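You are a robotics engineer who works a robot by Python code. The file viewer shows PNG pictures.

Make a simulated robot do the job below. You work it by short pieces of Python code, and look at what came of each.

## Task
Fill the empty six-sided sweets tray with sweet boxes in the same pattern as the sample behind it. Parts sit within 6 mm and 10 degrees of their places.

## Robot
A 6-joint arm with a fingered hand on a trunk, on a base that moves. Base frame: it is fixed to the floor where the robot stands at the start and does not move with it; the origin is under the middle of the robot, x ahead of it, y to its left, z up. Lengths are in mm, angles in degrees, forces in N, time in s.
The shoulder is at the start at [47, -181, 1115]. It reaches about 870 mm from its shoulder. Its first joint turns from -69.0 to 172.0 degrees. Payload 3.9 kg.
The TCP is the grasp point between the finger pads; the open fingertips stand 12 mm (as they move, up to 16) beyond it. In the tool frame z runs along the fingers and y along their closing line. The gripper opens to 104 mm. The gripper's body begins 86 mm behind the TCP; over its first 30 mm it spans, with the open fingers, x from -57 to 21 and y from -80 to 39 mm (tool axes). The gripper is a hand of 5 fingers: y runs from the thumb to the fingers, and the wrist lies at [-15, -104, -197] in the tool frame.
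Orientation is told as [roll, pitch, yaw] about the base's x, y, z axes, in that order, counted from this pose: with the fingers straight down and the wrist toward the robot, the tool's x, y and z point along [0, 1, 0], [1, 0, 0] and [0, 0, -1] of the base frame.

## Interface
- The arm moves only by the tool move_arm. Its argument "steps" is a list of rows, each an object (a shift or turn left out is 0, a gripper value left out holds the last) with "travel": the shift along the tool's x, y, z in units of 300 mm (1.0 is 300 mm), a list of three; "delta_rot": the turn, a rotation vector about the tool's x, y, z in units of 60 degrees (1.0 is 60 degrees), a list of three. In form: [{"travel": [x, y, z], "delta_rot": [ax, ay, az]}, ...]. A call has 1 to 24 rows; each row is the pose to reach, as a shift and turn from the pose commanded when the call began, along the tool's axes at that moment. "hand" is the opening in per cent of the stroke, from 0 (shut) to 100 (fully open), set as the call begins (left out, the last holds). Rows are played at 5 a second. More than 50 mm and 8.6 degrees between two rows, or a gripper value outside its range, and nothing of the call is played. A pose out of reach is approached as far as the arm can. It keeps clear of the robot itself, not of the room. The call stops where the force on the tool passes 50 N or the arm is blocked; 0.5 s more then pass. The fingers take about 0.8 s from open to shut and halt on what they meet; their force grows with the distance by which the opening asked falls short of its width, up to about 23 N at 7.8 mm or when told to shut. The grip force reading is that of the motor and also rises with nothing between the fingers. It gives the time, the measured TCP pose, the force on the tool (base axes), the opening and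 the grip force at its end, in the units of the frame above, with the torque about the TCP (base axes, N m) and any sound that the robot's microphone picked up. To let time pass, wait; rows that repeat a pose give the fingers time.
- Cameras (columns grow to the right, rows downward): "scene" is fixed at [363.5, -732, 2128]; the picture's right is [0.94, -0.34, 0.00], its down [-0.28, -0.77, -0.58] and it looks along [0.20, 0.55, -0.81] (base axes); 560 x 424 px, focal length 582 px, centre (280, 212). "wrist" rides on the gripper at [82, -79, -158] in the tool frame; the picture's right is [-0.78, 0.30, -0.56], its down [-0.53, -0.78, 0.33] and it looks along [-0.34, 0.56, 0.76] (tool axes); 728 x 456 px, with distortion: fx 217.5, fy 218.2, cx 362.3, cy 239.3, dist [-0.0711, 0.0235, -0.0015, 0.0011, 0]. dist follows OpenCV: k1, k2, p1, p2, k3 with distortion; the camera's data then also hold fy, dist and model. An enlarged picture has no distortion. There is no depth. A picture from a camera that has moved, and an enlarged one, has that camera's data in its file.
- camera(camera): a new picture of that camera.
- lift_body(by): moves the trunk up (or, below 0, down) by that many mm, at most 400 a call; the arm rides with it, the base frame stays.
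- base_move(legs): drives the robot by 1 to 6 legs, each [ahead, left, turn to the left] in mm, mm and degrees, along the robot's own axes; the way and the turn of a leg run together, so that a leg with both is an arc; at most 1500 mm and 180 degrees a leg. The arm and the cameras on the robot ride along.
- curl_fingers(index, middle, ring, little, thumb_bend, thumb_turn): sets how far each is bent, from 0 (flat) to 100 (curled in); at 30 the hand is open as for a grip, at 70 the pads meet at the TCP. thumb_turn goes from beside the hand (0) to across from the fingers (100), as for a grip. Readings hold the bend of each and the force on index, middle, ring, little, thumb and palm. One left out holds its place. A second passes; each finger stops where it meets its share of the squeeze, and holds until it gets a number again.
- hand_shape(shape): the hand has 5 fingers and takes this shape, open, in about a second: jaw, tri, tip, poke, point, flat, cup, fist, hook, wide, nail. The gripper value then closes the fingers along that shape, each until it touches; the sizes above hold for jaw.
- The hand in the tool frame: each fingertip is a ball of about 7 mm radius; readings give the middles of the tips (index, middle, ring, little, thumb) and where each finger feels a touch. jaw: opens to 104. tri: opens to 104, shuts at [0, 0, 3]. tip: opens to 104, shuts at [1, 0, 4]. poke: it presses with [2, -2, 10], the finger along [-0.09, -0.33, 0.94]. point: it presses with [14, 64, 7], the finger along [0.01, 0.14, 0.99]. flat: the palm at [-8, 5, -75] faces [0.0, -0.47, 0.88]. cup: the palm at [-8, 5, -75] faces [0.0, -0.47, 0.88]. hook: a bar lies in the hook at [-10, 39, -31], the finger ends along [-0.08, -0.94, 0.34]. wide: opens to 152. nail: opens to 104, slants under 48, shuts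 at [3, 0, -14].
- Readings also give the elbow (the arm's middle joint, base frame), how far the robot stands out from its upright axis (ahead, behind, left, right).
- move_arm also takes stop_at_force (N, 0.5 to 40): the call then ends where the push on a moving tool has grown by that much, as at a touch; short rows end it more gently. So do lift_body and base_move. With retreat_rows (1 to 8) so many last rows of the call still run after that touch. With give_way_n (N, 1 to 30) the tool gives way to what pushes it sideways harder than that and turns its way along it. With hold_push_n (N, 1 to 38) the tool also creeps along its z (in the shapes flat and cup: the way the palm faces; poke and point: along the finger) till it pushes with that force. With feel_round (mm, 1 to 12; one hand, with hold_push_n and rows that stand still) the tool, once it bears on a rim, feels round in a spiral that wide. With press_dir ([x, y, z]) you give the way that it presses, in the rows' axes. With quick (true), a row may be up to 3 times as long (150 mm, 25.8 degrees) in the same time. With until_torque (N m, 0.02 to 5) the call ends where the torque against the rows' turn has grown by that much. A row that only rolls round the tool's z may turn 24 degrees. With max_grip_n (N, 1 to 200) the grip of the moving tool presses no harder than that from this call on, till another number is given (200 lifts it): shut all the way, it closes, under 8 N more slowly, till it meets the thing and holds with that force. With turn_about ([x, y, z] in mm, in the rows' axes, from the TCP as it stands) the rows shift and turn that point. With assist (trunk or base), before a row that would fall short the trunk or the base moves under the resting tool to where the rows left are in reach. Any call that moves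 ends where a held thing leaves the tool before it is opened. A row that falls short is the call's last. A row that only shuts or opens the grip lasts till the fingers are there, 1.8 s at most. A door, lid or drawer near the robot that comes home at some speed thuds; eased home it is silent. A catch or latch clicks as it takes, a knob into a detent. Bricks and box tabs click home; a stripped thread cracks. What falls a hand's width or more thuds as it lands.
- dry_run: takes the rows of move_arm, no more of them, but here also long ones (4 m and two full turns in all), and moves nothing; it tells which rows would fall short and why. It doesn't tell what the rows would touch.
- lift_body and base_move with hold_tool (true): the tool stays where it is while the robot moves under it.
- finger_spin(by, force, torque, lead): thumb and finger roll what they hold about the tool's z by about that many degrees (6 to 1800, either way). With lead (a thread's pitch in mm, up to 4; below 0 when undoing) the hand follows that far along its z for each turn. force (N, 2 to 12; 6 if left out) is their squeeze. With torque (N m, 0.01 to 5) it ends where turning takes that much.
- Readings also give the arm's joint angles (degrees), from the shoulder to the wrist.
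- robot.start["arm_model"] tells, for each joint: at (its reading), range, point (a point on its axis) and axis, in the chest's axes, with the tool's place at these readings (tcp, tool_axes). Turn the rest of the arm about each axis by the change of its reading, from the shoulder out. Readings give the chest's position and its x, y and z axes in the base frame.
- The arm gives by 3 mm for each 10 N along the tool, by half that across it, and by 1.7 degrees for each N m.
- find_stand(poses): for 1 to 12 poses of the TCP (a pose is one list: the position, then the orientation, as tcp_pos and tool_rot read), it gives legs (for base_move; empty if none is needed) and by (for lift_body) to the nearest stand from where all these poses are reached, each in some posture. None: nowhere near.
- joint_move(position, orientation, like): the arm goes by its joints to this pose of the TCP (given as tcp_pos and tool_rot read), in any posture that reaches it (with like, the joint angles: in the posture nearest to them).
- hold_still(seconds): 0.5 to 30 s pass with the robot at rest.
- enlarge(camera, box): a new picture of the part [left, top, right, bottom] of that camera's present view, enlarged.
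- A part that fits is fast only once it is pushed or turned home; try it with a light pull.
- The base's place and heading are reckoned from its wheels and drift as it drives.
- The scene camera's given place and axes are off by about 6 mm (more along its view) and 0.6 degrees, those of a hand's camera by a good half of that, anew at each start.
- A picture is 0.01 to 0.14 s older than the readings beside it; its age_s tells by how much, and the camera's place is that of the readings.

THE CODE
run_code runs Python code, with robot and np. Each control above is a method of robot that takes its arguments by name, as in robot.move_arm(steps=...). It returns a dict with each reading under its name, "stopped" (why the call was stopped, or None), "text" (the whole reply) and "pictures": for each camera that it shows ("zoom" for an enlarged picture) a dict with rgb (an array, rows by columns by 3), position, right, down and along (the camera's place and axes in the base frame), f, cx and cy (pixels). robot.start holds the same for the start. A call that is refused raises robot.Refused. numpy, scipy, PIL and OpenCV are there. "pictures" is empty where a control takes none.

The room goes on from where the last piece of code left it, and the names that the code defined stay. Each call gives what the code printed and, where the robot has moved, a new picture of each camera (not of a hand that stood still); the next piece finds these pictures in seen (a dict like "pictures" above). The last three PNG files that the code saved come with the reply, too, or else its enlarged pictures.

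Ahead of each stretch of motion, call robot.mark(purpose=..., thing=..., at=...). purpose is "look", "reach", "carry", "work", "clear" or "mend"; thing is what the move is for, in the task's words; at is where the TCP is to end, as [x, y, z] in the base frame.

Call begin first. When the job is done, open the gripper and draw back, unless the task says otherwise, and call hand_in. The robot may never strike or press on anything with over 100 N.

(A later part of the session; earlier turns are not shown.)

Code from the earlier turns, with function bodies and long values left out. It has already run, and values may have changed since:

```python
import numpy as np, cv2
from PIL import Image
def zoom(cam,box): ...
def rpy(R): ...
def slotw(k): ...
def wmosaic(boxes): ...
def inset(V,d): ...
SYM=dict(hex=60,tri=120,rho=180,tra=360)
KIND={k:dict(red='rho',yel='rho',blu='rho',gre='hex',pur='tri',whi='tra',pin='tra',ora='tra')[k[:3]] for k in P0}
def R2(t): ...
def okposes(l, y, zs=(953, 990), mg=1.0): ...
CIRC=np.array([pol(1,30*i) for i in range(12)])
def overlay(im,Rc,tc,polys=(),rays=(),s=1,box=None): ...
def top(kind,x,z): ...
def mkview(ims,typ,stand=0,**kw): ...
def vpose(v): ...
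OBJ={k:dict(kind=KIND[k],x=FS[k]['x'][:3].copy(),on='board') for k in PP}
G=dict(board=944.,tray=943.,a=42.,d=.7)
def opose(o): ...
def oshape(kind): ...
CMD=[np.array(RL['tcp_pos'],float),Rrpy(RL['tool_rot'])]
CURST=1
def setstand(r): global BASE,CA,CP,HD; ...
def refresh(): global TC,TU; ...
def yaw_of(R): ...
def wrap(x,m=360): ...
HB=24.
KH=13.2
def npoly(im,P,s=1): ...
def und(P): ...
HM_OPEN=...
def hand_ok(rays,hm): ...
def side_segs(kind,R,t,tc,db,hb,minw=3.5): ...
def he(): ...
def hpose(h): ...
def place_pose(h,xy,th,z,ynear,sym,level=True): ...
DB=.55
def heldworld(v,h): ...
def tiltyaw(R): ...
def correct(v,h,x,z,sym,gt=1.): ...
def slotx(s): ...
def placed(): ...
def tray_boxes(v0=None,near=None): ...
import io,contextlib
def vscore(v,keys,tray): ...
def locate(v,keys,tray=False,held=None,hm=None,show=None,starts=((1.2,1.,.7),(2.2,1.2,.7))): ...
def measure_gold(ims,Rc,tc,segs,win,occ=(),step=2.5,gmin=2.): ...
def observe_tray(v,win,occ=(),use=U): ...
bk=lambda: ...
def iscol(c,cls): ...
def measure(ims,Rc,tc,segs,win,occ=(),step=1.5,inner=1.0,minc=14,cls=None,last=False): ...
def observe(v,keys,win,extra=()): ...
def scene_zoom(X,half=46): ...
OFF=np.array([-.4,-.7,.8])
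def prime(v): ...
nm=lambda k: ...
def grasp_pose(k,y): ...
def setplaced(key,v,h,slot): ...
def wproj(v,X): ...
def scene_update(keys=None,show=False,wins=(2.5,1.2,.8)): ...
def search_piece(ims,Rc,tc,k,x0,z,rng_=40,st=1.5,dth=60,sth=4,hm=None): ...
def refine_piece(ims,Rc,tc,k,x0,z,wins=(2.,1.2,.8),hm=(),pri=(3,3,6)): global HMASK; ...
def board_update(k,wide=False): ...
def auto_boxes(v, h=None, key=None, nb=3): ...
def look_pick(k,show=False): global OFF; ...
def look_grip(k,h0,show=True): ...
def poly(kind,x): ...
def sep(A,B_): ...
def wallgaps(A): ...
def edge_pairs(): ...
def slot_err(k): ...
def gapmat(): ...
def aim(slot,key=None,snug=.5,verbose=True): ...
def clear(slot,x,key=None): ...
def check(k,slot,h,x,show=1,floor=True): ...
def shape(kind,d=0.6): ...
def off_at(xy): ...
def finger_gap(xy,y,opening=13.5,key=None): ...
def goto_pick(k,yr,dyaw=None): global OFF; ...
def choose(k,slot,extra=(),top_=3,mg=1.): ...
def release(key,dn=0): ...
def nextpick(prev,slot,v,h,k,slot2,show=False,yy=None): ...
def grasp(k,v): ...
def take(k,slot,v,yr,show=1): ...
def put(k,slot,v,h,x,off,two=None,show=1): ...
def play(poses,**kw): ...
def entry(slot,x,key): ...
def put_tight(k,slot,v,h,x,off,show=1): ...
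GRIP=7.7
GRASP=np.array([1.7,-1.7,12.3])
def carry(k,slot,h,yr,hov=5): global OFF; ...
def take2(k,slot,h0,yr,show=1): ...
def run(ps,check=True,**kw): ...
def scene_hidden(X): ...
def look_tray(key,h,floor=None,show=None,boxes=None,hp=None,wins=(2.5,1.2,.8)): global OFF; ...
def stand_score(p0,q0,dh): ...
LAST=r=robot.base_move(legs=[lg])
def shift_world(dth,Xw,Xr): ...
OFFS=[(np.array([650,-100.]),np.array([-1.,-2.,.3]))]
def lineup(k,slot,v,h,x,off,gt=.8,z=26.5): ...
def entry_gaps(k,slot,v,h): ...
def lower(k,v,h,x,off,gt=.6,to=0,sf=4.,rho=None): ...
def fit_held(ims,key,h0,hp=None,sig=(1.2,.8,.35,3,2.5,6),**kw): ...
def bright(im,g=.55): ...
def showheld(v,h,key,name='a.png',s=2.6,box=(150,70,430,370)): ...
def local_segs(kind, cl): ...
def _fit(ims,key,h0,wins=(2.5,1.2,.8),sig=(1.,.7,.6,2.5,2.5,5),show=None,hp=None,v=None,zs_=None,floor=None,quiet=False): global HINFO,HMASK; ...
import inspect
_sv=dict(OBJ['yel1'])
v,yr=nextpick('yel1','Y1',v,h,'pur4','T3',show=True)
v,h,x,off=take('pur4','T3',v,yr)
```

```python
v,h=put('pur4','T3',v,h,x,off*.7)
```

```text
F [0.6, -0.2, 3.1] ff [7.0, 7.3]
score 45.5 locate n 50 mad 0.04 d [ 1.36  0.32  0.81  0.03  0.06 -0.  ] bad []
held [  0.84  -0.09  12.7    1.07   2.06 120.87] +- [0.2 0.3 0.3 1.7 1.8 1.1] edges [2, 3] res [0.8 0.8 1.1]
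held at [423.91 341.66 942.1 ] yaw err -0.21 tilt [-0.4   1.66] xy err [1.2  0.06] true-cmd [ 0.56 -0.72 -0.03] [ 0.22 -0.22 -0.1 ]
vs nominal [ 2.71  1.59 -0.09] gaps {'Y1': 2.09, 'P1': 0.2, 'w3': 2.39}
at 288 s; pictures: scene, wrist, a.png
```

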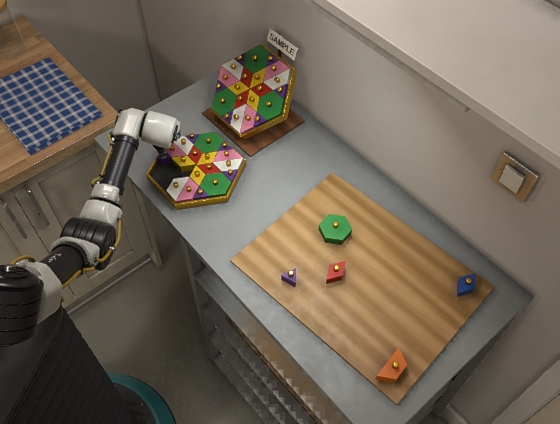

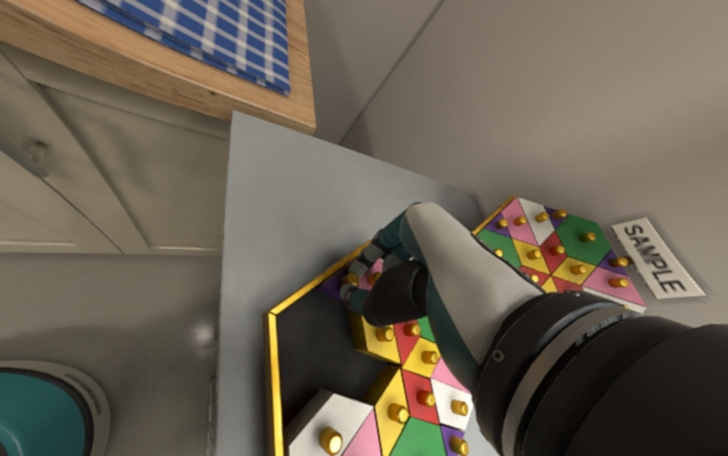

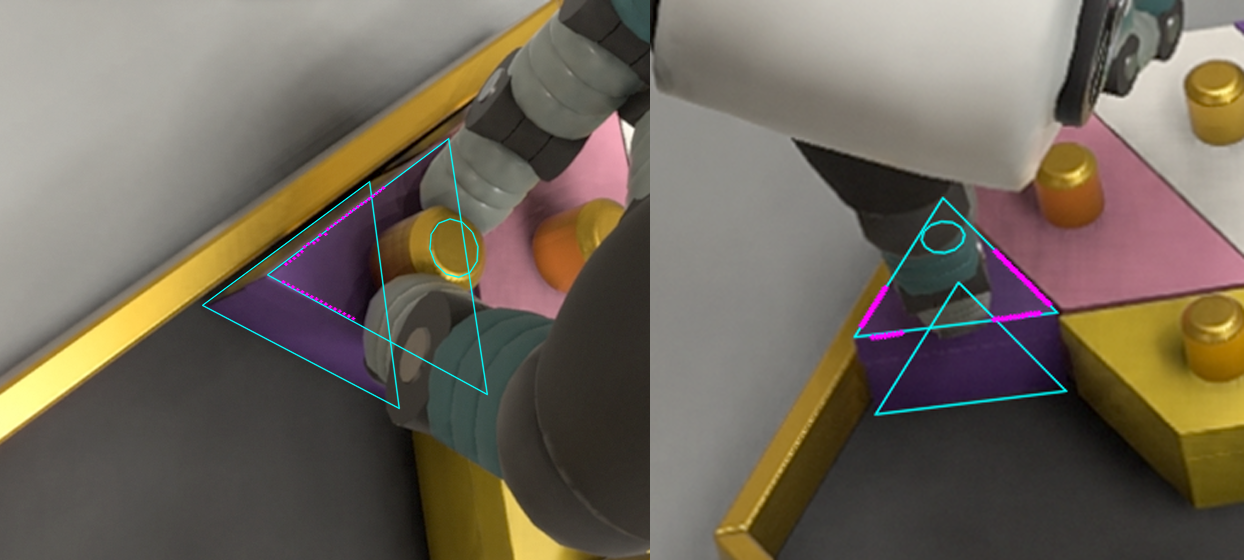

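```python
v,yr=nextpick('pur4','T3',v,h,'red2','R2',show=True)
```

```text
board red2 [0.21 0.04 0.67] edges 4 res 0.44
red2 R2 [(0.42, 20.0, 14.0, 8.0, -47.0, 2.0), (0.51, 15.0, 9.0, 9.0, -42.0, 2.0), (0.6, 10.0, 4.0, 9.0, -37.0, 2.0)]
release to 20
plan rows 15 margin 8.5 dq 9.2 via (0, 0) q [ 28.  57.  54.  76. -72. -53.]
yel1    Y1 err (1.1 1.1 0.6) moved (0.0 0.0 -0.0) edges 4 res 0.07
white1  W1 err (2.2 -0.3 0.6) moved (-0.0 0.0 0.0) edges 4 res 0.07
pur4    T3 err (2.5 1.3 0.0) moved (-0.3 -0.3 0.1) edges 3 res 0.08
pink2   P1 err (2.1 1.2 0.6) moved (0.0 0.0 0.0) edges 4 res 0.16
score 17.3 locate n 22 mad 0.06 d [0.14 1.14 0.84 0.02 0.12 0.01] bad [("('pur1', np.int64(1))", 0.5), ("('pur1', np.int64(1))", 0.6)]
target red2 [ 0.1   0.01 -0.13] edges 4 res 0.17
OFF [ 0.14 -1.28  1.03] [0.2  0.06 0.14]
at 294 s; pictures: scene, wrist, a.png
```

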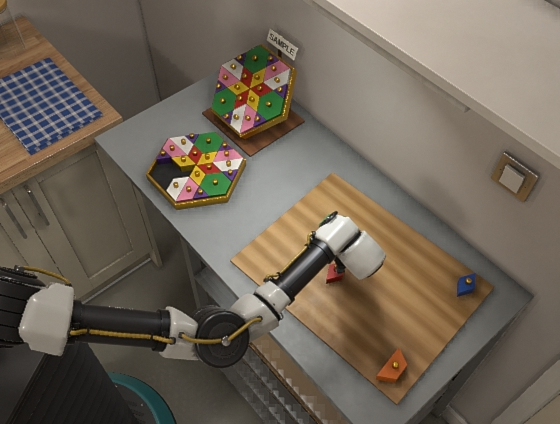

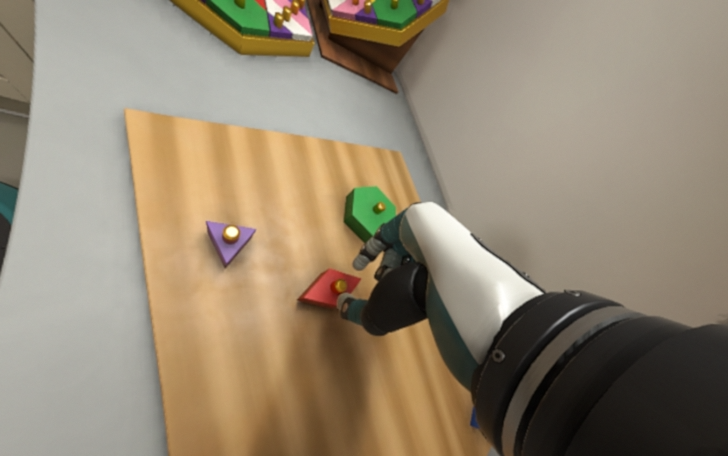

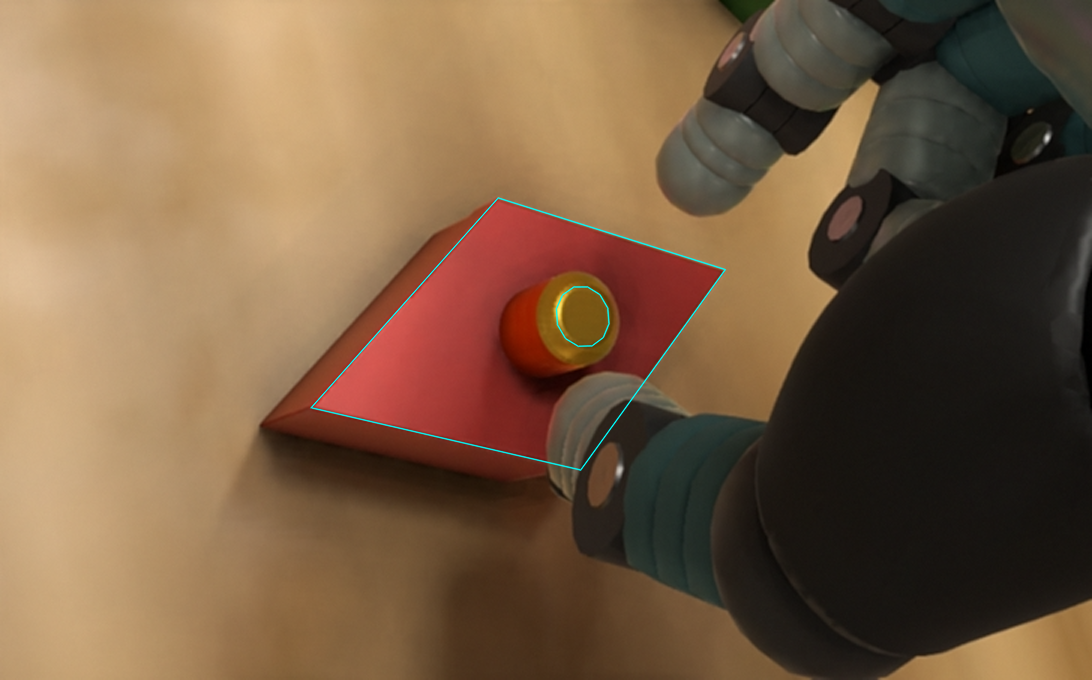

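```python
v,h,x,off=take('red2','R2',v,yr);print(x,off);entry_gaps('red2','R2',v,h)
```

```text
descend by [  0.68  -0.16 -21.53] knob off by [-0.1  -0.76 -1.47] ff 0.0 0.0 Fz -0.3
w 10.5 ff [8.8, 8.7]
aim R2 [1.05 0.4  0.37] gaps {'R1': 2.58, 'Y1': 1.77, 'P2': 3.42, 'R0': 3.1, 'Y0': 3.3, 'Y2': 1.11, 'W2': 1.52} future min 1.28 entry [-0.58  0.16] -> 1.58
entry [-1.35  0.36] {'R1': 3.68, 'Y1': 1.6, 'P2': 3.6, 'R0': 4.39, 'Y0': 4.61, 'Y2': 2.4, 'W2': 1.67}
yaw 20 -> 15
plan rows 15 margin 9.1 dq 10.8 via (0, 0) q [ 35.  -3.  81.   7. -77. -13.]
finger gaps {'Y1': 7.5} ff [2.8, 2.8]
score 76.1 locate n 92 mad 0.05 d [ 2.81  0.23  1.11 -0.01  0.   -0.01] bad [("('pur3', np.int64(0))", 0.5), ("('pur5', np.int64(0))", 0.5)]
held [   2.38   -1.67   12.2    -1.03    2.47 -226.36] +- [0.1 0.1 0.2 0.5 0.4 0.2] edges [5, 8] res [1.3 1.6 2.3]
held at [464.32 267.46 971.73] yaw err 0.84 tilt [-0.55 -0.86] xy err [0.81 0.02] true-cmd [ 0.69 -0.72  0.18] [0.03 0.04 0.08]
[464.86 267.07 202.29] [-1.35  0.36]
bottom z 5.0 tilt [-0.55 -0.86] yaw err 1.2 gaps at bottom {'R1': 2.68, 'Y1': 1.36, 'P2': 3.68, 'R0': 3.77, 'Y0': 3.98, 'Y2': 1.2, 'W2': 1.19} ff [2.8, 2.8]
at 300 s; pictures: scene, wrist, a.png
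```

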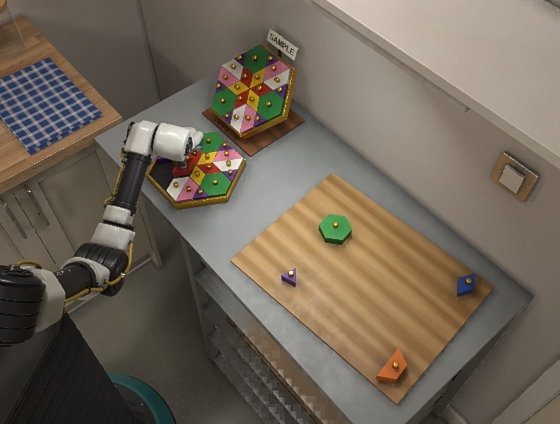

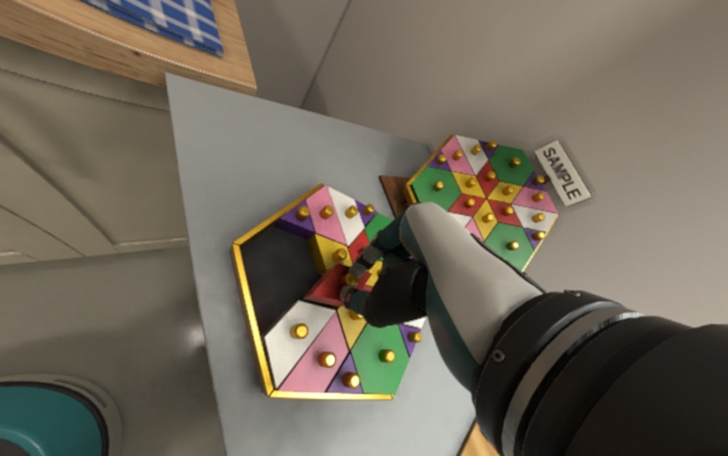

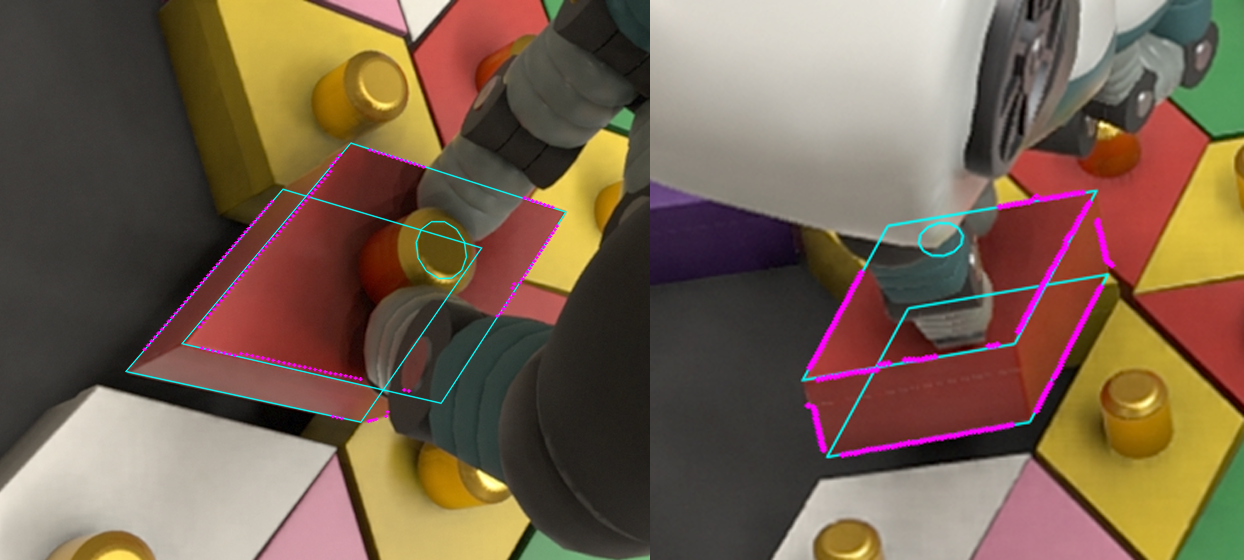

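```python
v,h=put('red2','R2',v,h,x,off*.7,two=True)
```

```text
F [-0.4, -0.2, -0.3] ff [3.5, 3.4]
score 68.7 locate n 84 mad 0.06 d [ 0.47 -1.61 -0.04  0.01  0.09 -0.05] bad [("('pur3', np.int64(0))", 0.5)]
held [   2.86   -1.45   11.91   -1.55    0.85 -226.57] +- [0.1 0.2 0.2 0.5 0.5 0.3] edges [5, 4] res [1.  1.5 2.2]
held at [464.2  267.03 951.12] yaw err -0.15 tilt [ 1.1  -0.92] xy err [-0.66 -0.04] true-cmd [ 0.64 -1.24  0.27] [0.24 0.27 0.16]
vs nominal [0.39 0.36 0.22] gaps {'R1': 3.2, 'Y1': 1.88, 'P2': 3.27, 'R0': 3.51, 'Y0': 3.73, 'Y2': 1.62, 'W2': 1.45}
F [1.3, -0.2, 0.5] ff [3.1, 3.3]
score 69.9 locate n 86 mad 0.06 d [-0.76 -0.09  0.38 -0.    0.04  0.04] bad [("('pur3', np.int64(0))", 0.5)]
held [   3.45   -1.61   11.71   -1.02    1.57 -226.97] +- [0.1 0.2 0.2 0.7 0.8 0.3] edges [4, 4] res [0.8 1.  2.1]
held at [465.02 266.94 943.07] yaw err -0.52 tilt [0.07 0.13] xy err [ 0.16 -0.13] true-cmd [ 1.05 -1.2   0.4 ] [0.13 0.35 0.03]
vs nominal [ 1.21  0.27 -0.15] gaps {'R1': 2.49, 'Y1': 1.79, 'P2': 3.23, 'R0': 2.61, 'Y0': 2.82, 'Y2': 0.72, 'W2': 1.68}
at 303 s; pictures: scene, wrist, a.png
```

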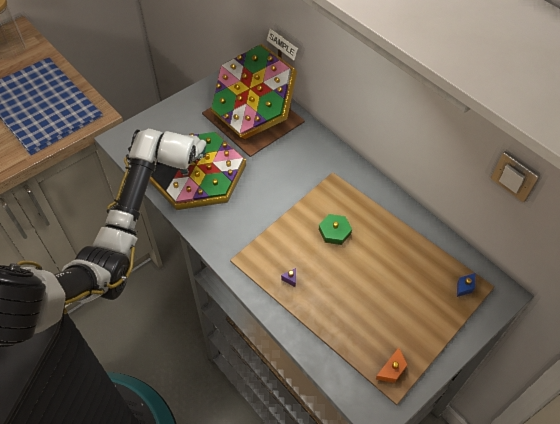

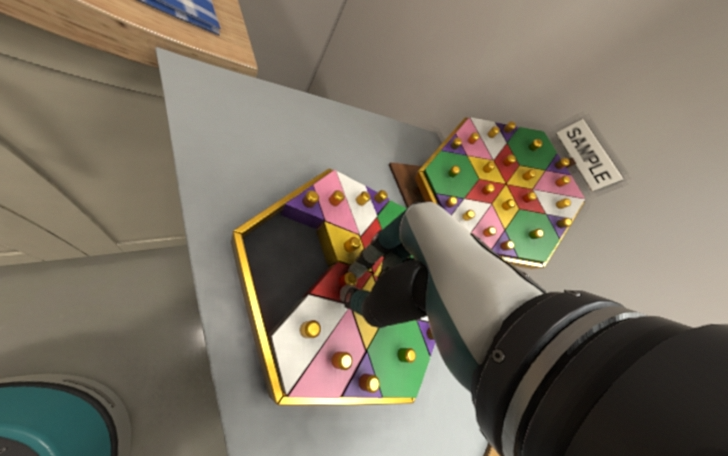

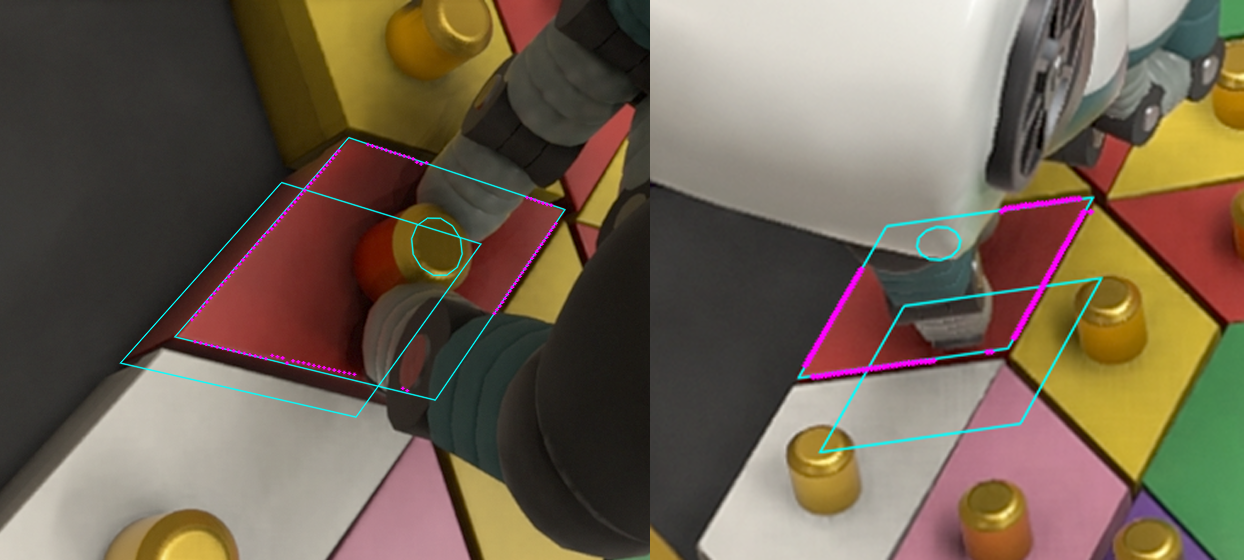

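```python
v,yr=nextpick('red2','R2',v,h,'pur1','T4',show=True)
```

```text
board pur1 [-0.17  0.16  0.02] edges 3 res 0.23
pur1 T4 [(1.06, 40.0, 22.0, 9.0, -54.0, 2.0), (1.2, 45.0, 27.0, 9.0, -59.0, 2.0), (1.33, 50.0, 32.0, 9.0, 56.0, 2.0)]
release to 20
plan rows 12 margin 10.3 dq 11.7 via (0, 0) q [  1.  69.  83.  99. -64. -54.]
red1    R1 err (2.0 -1.1 1.3) moved (0.0 0.0 0.0) edges 4 res 0.24
yel1    Y1 err (1.1 1.1 0.6) moved (-0.0 0.0 0.0) edges 4 res 0.06
pink1   P2 err (-0.5 -1.1 -0.1) moved (-0.0 0.0 0.0) edges 4 res 0.11
red3    R0 err (1.2 -1.4 -0.2) moved (0.0 -0.0 0.0) edges 4 res 0.18
yel2    Y0 err (1.1 -0.9 2.2) moved (0.0 -0.0 0.0) edges 4 res 0.12
red2    R2 err (1.3 0.3 -0.2) moved (0.1 -0.0 -0.0) edges 4 res 0.06
yel3    Y2 err (0.3 -0.9 -0.1) moved (0.1 -0.1 -0.3) edges 4 res 0.06
white2  W2 err (0.3 -0.2 -1.1) moved (0.0 0.0 0.0) edges 4 res 0.09
score 3.5 locate n 4 mad 0.06 d [-1.03 -0.   -0.14  0.01 -0.04  0.01] bad []
target pur1 [-0.39  0.17  0.67] edges 3 res 0.37
OFF [-3.15 -2.34  0.77] [ 0.13 -0.1  -0.04]
at 308 s; pictures: scene, wrist, a.png
```

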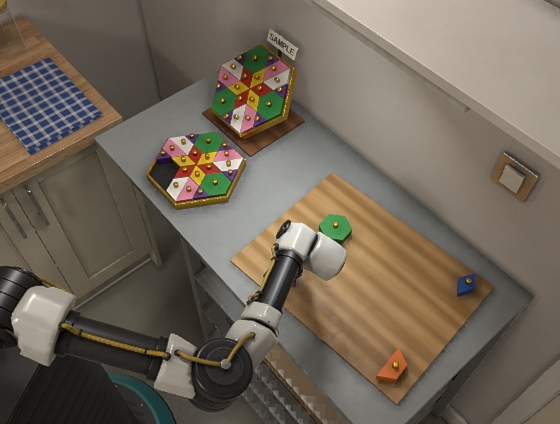

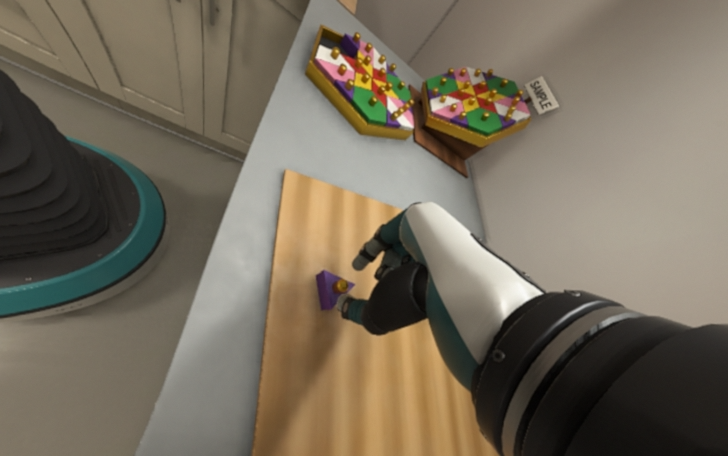

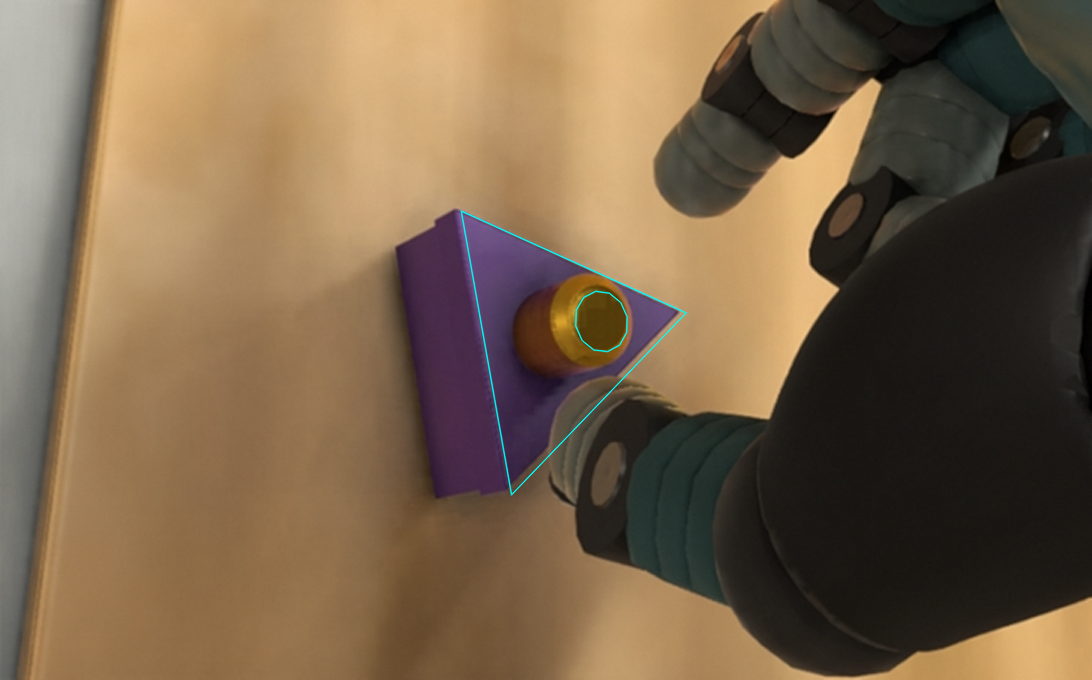

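```python
print(CMD[0],OFF,off_at(OBJ['pur1']['x'][:2]))
for p,o in OFFS:print(p,o)
```

```text
[ 623.24 -111.38  975.21] [-3.15 -2.34  0.77] [ 0.13 -1.51 -0.26]
[ 650. -100.] [-1.  -2.   0.3]
[692.37 -60.8 ] [ 1.13  0.81 -0.49]
[ 701.8  -262.38] [ 0.81 -3.75 -0.82]
[ 710.64 -325.16] [ 0.74 -2.16 -0.1 ]
[573.48 -34.83] [ 0.18 -0.78 -2.08]
[ 645.09 -178.11] [ 1.09 -2.26  0.5 ]
[ 812.74 -291.43] [ 2.68 -2.7  -0.67]
[648.6 -15.5] [-0.18 -0.83 -2.02]
[ 747.94 -201.12] [ 1.42 -1.22 -0.79]
[ 727.52 -132.95] [ 0.14 -1.28  1.03]
at 308 s; pictures: none, as the robot has not moved
```

```python
zh=v['ims'][0]
v2=mkview([zh,zoom('wrist',[295,15,425,145]),zoom('wrist',[300,60,420,140])],'wrist',stand=CURST)
OFF=off_at(OBJ['pur1']['x'][:2]);prime(v2)
locate(v2,['pur1']+placed(),tray=True,starts=((1.5,1.,.7),(3,1.5,.7),(4,2,1,.7)))
print([k for k in v2['obs'].keys()][:40] if isinstance(v2['obs'],dict) else '')
Rc,tc=vpose(v2);x_,n,e=refine_piece([zh],Rc,tc,'pur1',OBJ['pur1']['x'],G['board'],hm=HM_OPEN,wins=(2.5,1.5,1,.8));print(x_-OBJ['pur1']['x'],n,e)
_,_,RT,pT=heldworld(v2,np.zeros(6));print('OFF',pT-CMD[0],wrap(rpy(RT)-rpy(CMD[1])),'reading',np.array(LAST['tcp_pos'])-CMD[0])
R,t=opose(OBJ['pur1']);Vb=inset(oshape('tri'),DB)
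Image.fromarray(overlay(zh,Rc,tc,[top('tri',OBJ['pur1']['x'],G['board']),np.c_[CIRC*4.2,np.full(12,KH)]@R.T+t,np.c_[Vb,np.full(3,-HB)]@R.T+t],s=3,box=(200,90,480,350))).save('a.png')
Image.fromarray(overlay(v2['ims'][1],Rc,tc,[top(OBJ[k]['kind'],OBJ[k]['x'],G['tray']) for k in placed()],s=2)).save('b.png')
```

```text
score 117.5 locate n 162 mad 0.08 d [-0.58  0.69  0.43  0.06  0.05  0.01] bad [("('green2', np.int64(0))", 0.5), ("('green3', np.int64(0))", 0.5), ("('pink2', np.int64(3))", 0.7), ("('pur3', np.int64(0))", 0.5), ("('pur3', np.int64(0))", 0.6), ("('pur4', np.int64(1))", 0.8), ("('red2', np.int64(0))", 0.5), ("('tray', ('ot', 3, 1))", 0.5)]
['pur1', 'red1', 'yel1', 'pink1', 'white1', 'red3', 'pur2', 'yel2', 'pur3', 'red2', 'pur4', 'green3', 'yel3', 'pur5', 'pink2', 'pink3', 'white2', 'white3', 'pur6', 'green2', 'tray']
[0.43 0.3  0.68] 3 0.3347567228913207
OFF [-2.1  -2.07  0.57] [ 0.08 -0.2  -0.04] reading [-1.44 -2.12  1.99]
at 308 s; pictures: a.png, b.png
```

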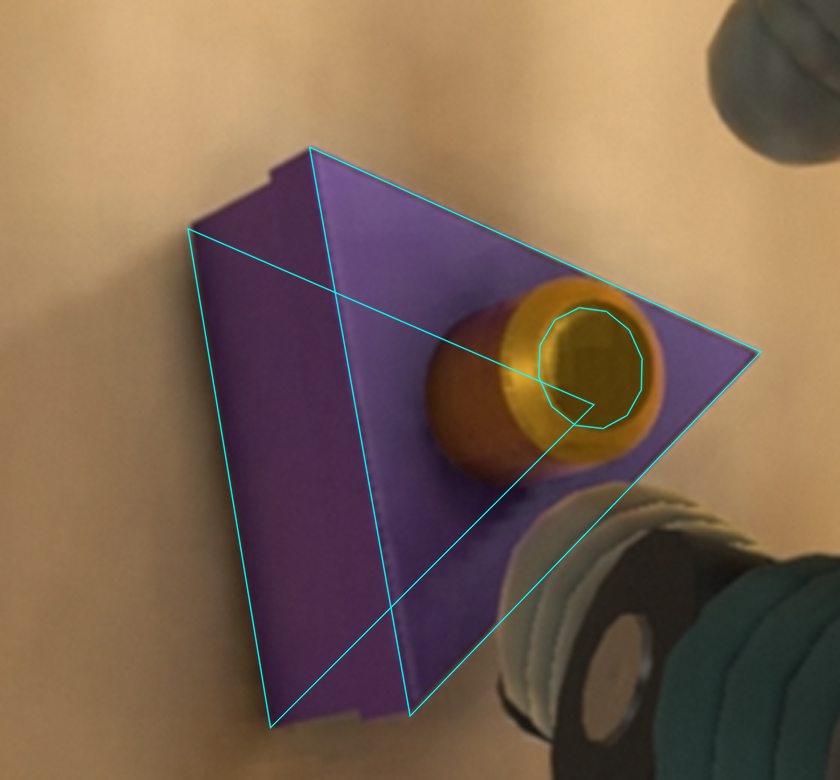

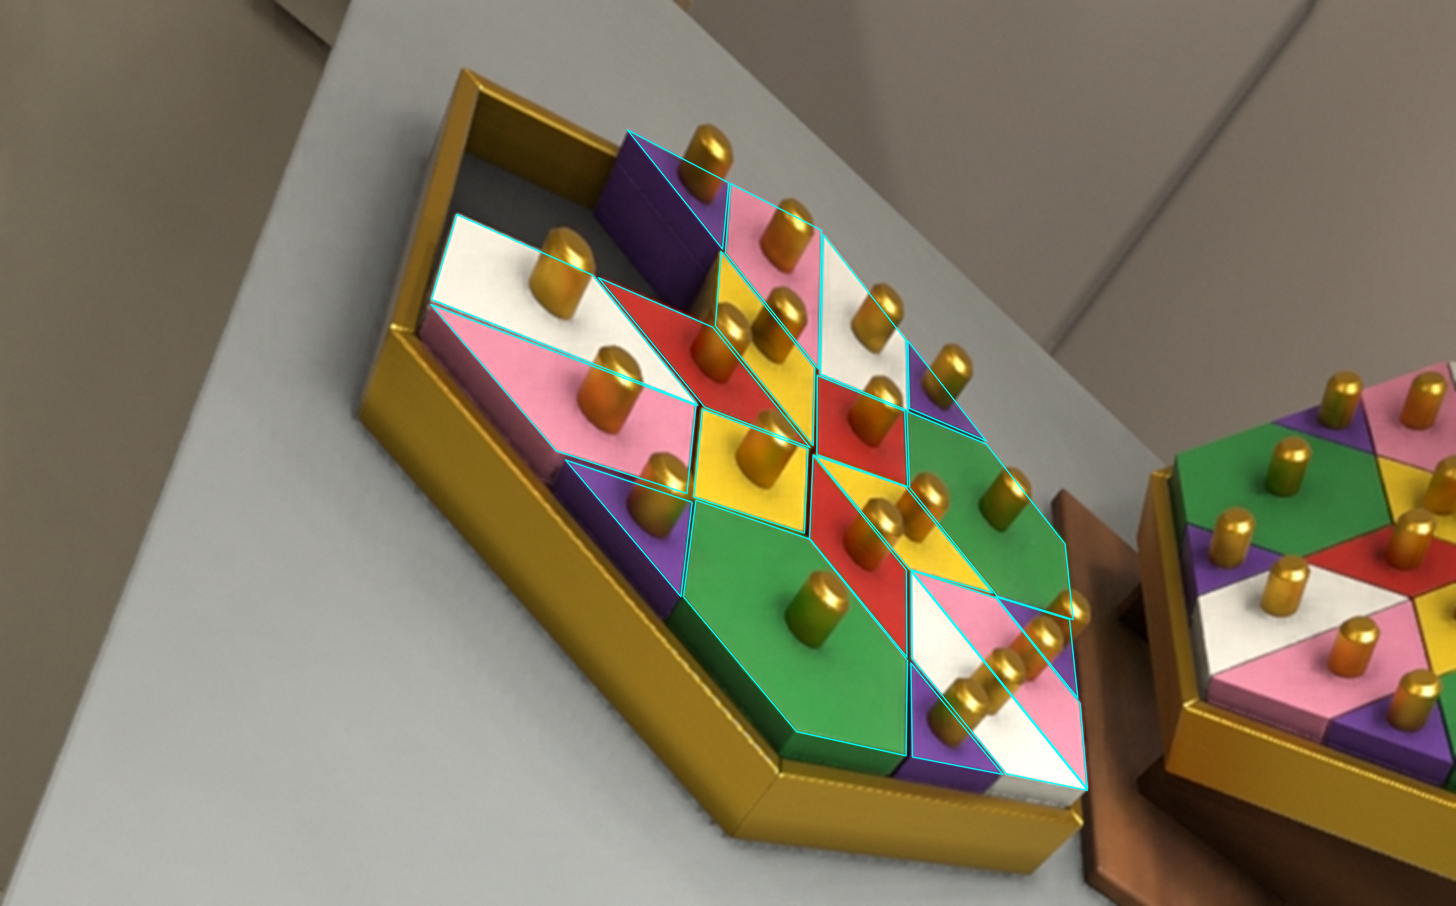

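```python
def tray_box(v,m=12):
    X=np.array([np.r_[OBJ[k]['x'][:2],G['tray']] for k in placed()]);uv=wproj(v,X)
    lo=np.clip(uv.min(0)-25,0,[728,456]);hi=np.clip(uv.max(0)+25,0,[728,456])
    return [int(lo[0]),int(lo[1]),int(hi[0]),int(hi[1])] if (hi-lo).min()>40 else None
def grasp(k,v):
    _,_,RT,pT=heldworld(v,np.zeros(6));tgt=np.r_[OBJ[k]['x'][:2],G[OBJ[k]['on']]]
    p=CMD[0]+(tgt-RT@GRASP-pT);R=CMD[1];dz=CMD[0][2]-p[2];d=p-CMD[0]
    r=play([(p+[0,0,dz*.6],R),(p+[0,0,dz*.2],R),(p,R)]);ff=r['finger forces']
    v2=mkview([zoom('wrist',[280,240,395,335])],'wrist',stand=CURST);prime(v2);tb=tray_box(v2)
    if tb:v2['ims']+=wmosaic([tb])
    with contextlib.redirect_stdout(io.StringIO()):locate(v2,[k]+(placed() if tb else []),tray=bool(tb),starts=((1.5,1.,.7),(3,1.5,.7)))
    _,_,RT,pT=heldworld(v2,np.zeros(6));e=RT.T@(tgt-pT)-GRASP
    print('descend by',d,'knob off by',e,'ff',ff[0],ff[4],'Fz',r['ft_force'][2],tb)
    if max(ff)>2.5:print('touching before the pinch');return None
    if np.linalg.norm(e[:2])>1.1 or e[2]>.9:p=p+RT@(e*[1,1,e[2]>0])
    r=play([(p,R)],hand=GRIP);print('w',r['gripper_width'],'ff',r['finger forces'][::4])
    return np.r_[GRASP,0,0,OBJ[k]['x'][2]-yaw_of(RT)]
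print(tray_box(v2))
OFF=pT-CMD[0];v2['x']=x_;v2['n']=3
v,h,x,off=take('pur1','T4',v2,yr);print(x,off);entry_gaps('pur1','T4',v,h)
```

```text
[308, 16, 432, 144]
descend by [  2.46   0.66 -20.82] knob off by [ 0.82 -0.56 -1.16] ff 0.0 0.0 Fz -0.5 [312, 3, 439, 133]
w 11.6 ff [10.9, 10.0]
aim T4 [ 0.04 -0.15 -0.22] gaps {'R2': 1.86, 'W2': 1.02, 'w4': 1.17} future min 1.48 entry [0. 2.] -> 1.92
entry [0.  2.3] {'R2': 3.11, 'W2': 2.47, 'w4': 2.03}
yaw 40 -> 21
plan rows 13 margin 5.2 dq 11.6 via (0, 0) q [ 27.  -7.  94.   7. -84. -19.]
finger gaps {} ff [2.1, 1.9]
score 41.9 locate n 50 mad 0.04 d [ 1.47 -0.27 -0.69 -0.01 -0.05  0.01] bad []
held [ 4.68 -1.8  12.34 -2.09  2.33 64.22] +- [0.1 0.1 0.2 0.5 0.7 0.3] edges [6, 7] res [1.6 2.4 2.4]
held at [406.19 247.25 972.88] yaw err -1.94 tilt [-0.49 -1.65] xy err [-1.42  1.06] true-cmd [ 0.79 -0.15  1.45] [0.37 0.04 0.05]
[407.61 243.89 381.7 ] [0.  2.3]
bottom z 6.1 tilt [-0.49 -1.65] yaw err -2.2 gaps at bottom {'R2': 3.54, 'W2': 3.52, 'w4': 1.0} ff [2.1, 1.9]
at 313 s; pictures: scene, wrist, a.png
```

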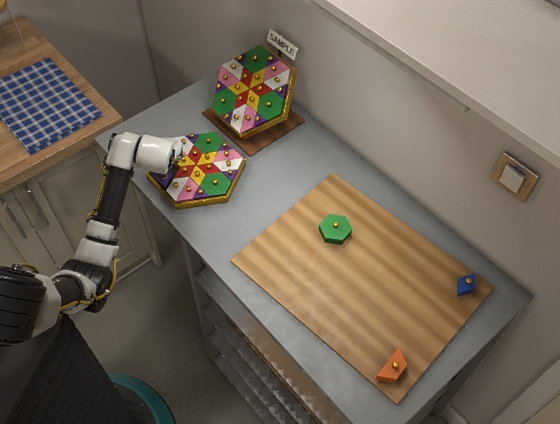

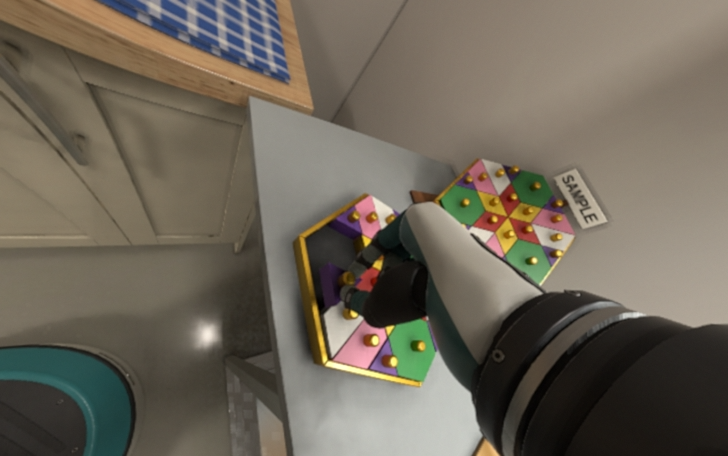

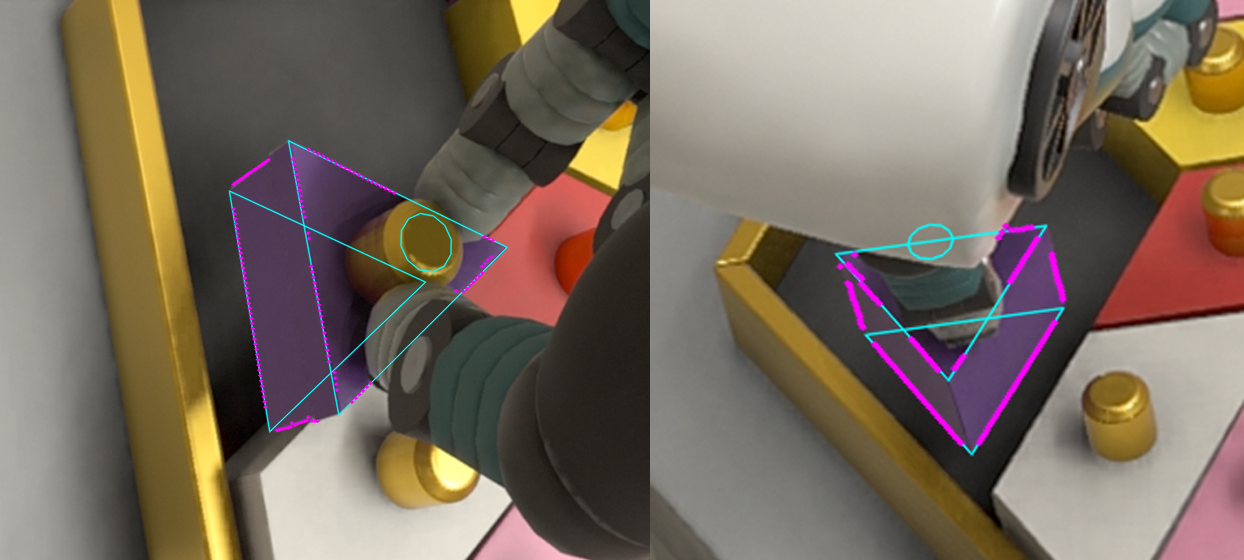

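```python
x=x+[0,-.3,0]
v,h=put('pur1','T4',v,h,x,off*.8,two=True)
```

```text
F [0.4, -0.2, -1.0] ff [2.1, 1.9]
score 36.2 locate n 42 mad 0.03 d [ 1.55 -0.71  0.71 -0.03  0.03 -0.01] bad []
held [ 4.7  -1.86 12.29 -1.32  2.99 63.79] +- [0.2 0.2 0.3 1.1 1.2 0.4] edges [5, 3] res [1.3 1.7 2.4]
held at [407.85 244.34 950.76] yaw err -0.56 tilt [-0.53  0.52] xy err [0.24 0.75] true-cmd [ 0.63 -0.63  0.96] [ 0.26 -0.   -0.11]
vs nominal [ 0.28  0.3  -0.78] gaps {'R2': 1.6, 'W2': 1.32, 'w4': 1.36}
F [-1.0, 0.4, 0.0] ff [2.0, 1.8]
score 35.6 locate n 42 mad 0.03 d [ 1.34 -0.15  1.48 -0.04 -0.08  0.03] bad []
held [ 5.15 -1.57 12.38 -3.61  4.24 60.99] +- [0.2 0.2 0.3 1.  1.7 0.4] edges [3, 1] res [0.6 0.6 0.9]
held at [407.87 243.61 943.08] yaw err -2.89 tilt [-2.41 -1.88] xy err [0.26 0.02] true-cmd [ 0.89 -0.94  1.11] [-0.03  0.32 -0.15]
vs nominal [ 0.3  -0.43 -3.11] gaps {'R2': 3.23, 'W2': 0.25, 'w4': 0.31}
at 315 s; pictures: scene, wrist, a.png
```

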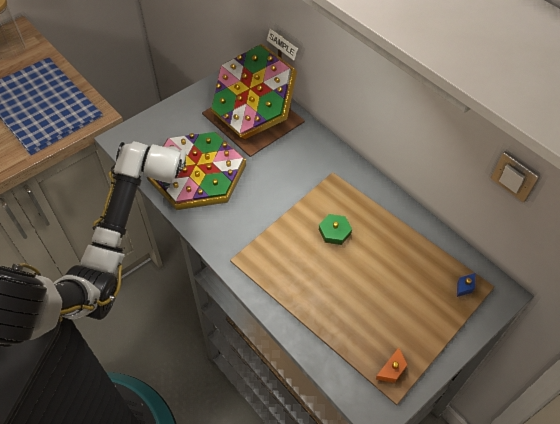

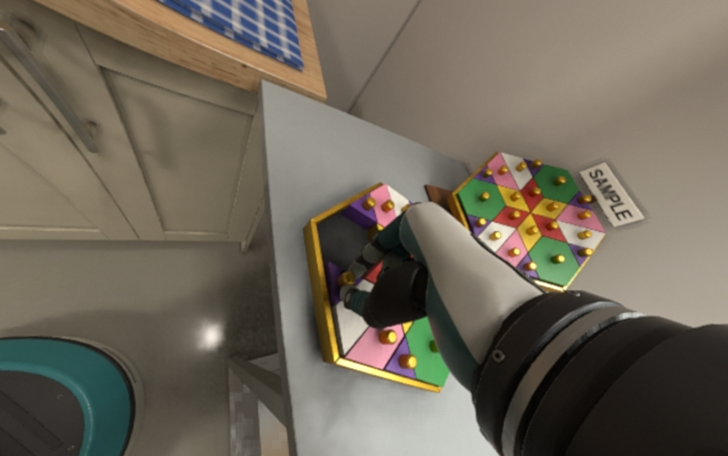

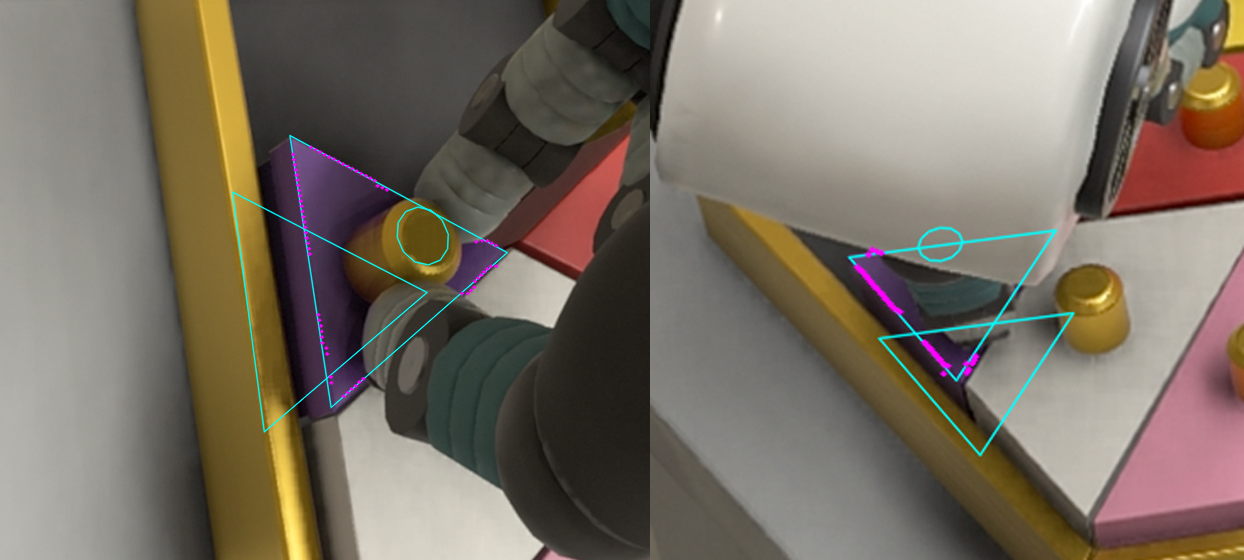

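```python
showheld(v,h,'pur1',s=2.6)
z=zoom('wrist',[310,245,380,315]);Image.fromarray(bright(z)['rgb']).resize((900,int(900*z['rgb'].shape[0]/z['rgb'].shape[1]))).save('b.png')
print(LAST['ft_force'],LAST['finger forces'])
```

```text
[-1.0, 0.4, 0.0] [2.0, 0.0, 0.1, 0.1, 1.8, 0.0]
at 315 s; pictures: a.png, b.png
```

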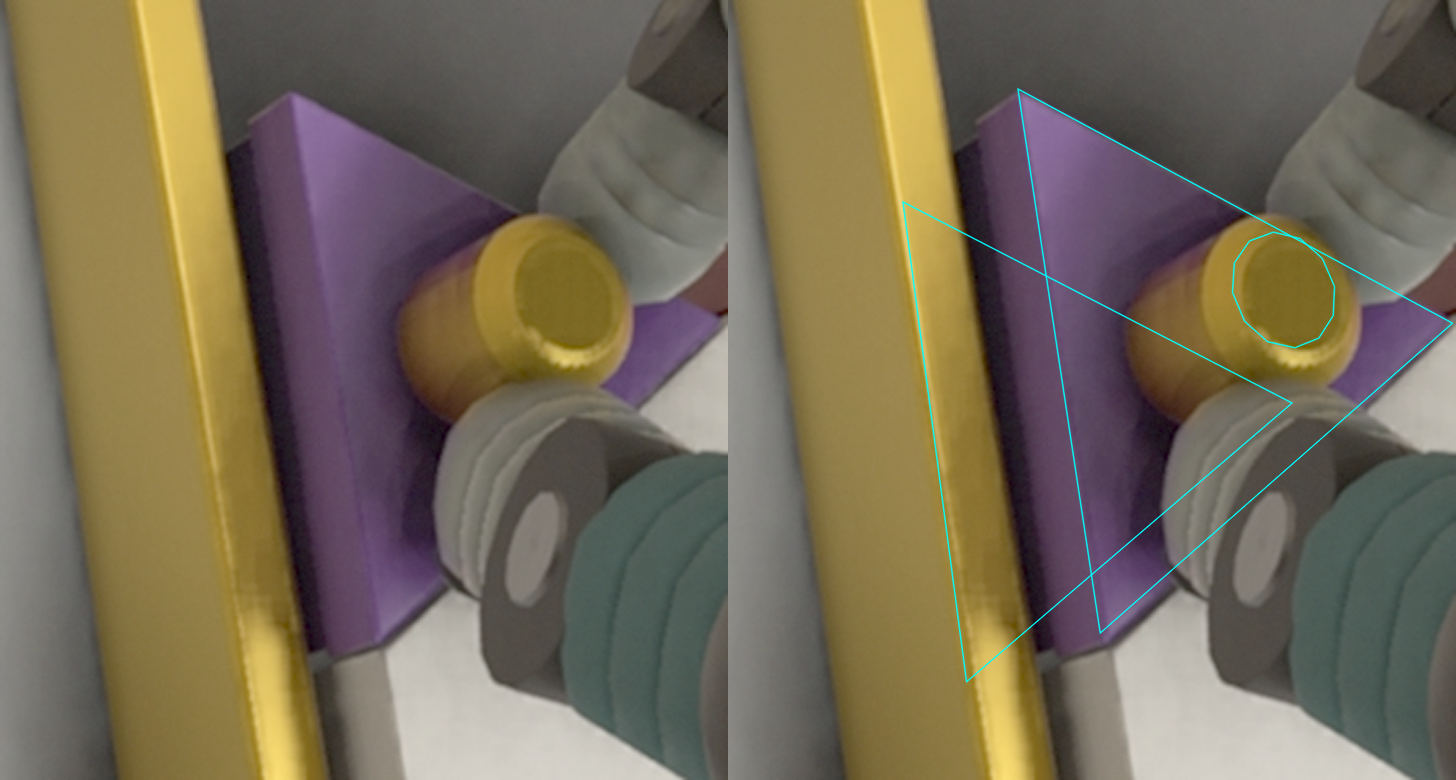

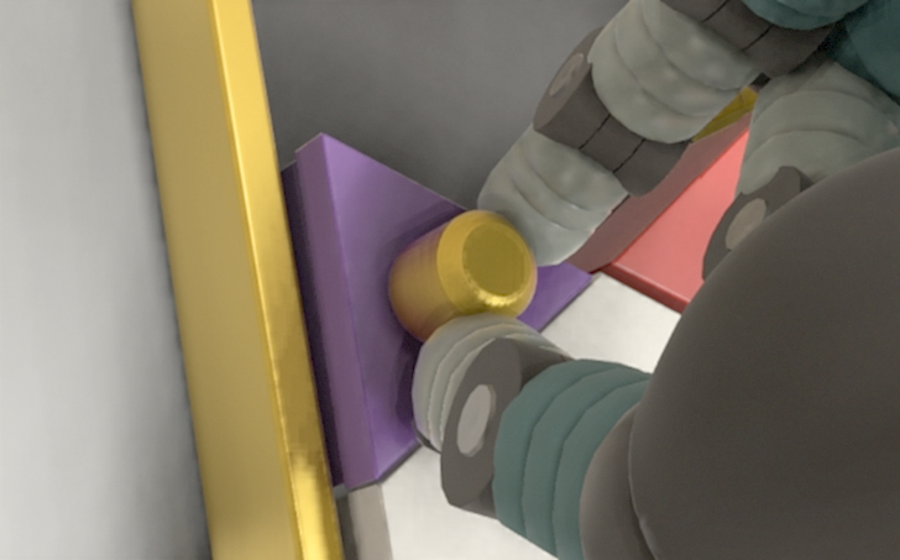

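```python
h=np.array([4.9,-1.8,12.3,-1.5,3.,63.3]);correct(v,h,x,G['tray'],120)
print(SYM,KIND['green1'],OBJ['green1']['x'],slotx('G2'),HD,BASE)
ls=R2(-HD)@(slotw('G2')-BASE);lg=R2(-HD)@(OBJ['green1']['x'][:2]-BASE);ys=np.arange(-120,121,10.)
refresh()
print('G2 ok',ys[okposes(np.tile(ls,(len(ys),1)),ys,mg=1.)]);print('green ok',ys[okposes(np.tile(lg,(len(ys),1)),ys,mg=1.)])
choose('green1','G2',top_=14)
```

```text
held at [408.07 243.33 943.14] yaw err -0.55 tilt [-0.75 -0.07] xy err [ 0.46 -0.26] true-cmd [ 0.89 -0.94  1.11] [-0.03  0.32 -0.15]
{'hex': 60, 'tri': 120, 'rho': 180, 'tra': 360} hex [771.37 -22.41 151.5 ] [414.39 292.05 171.92] 54.3025205765683 [ -40.09 -128.3 ]
G2 ok [10. 20. 30. 40. 50. 60. 70. 80.]
green ok [-70. -60. -50. -40. -30. -20. -10.]
green1 G2 [(1.32, -15.0, 65.0, 9.0, -8.0, 2.0), (1.38, -20.0, 60.0, 9.0, -3.0, 2.0), (1.43, -25.0, 55.0, 9.0, 2.0, 2.0), (1.49, -30.0, 50.0, 9.0, 7.0, 2.0), (1.55, -35.0, 45.0, 9.0, 12.0, 2.0), (1.6, -40.0, 40.0, 9.0, 17.0, 2.0), (1.66, -45.0, 35.0, 9.0, 22.0, 2.0), (1.71, -50.0, 30.0, 9.0, 27.0, 2.0), (1.77, -55.0, 25.0, 9.0, -28.0, 2.0), (1.82, -60.0, 20.0, 9.0, -23.0, 2.0), (2.59, -10.0, 70.0, 9.0, -13.0, 1.0), (2.79, -65.0, 75.0, 9.0, -18.0, 2.0), (2.86, -60.0, 80.0, 9.0, -23.0, 2.0), (3.0, -10.0, 10.0, 9.0, -13.0, 0.0)]
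at 315 s; pictures: none, as the robot has not moved
```

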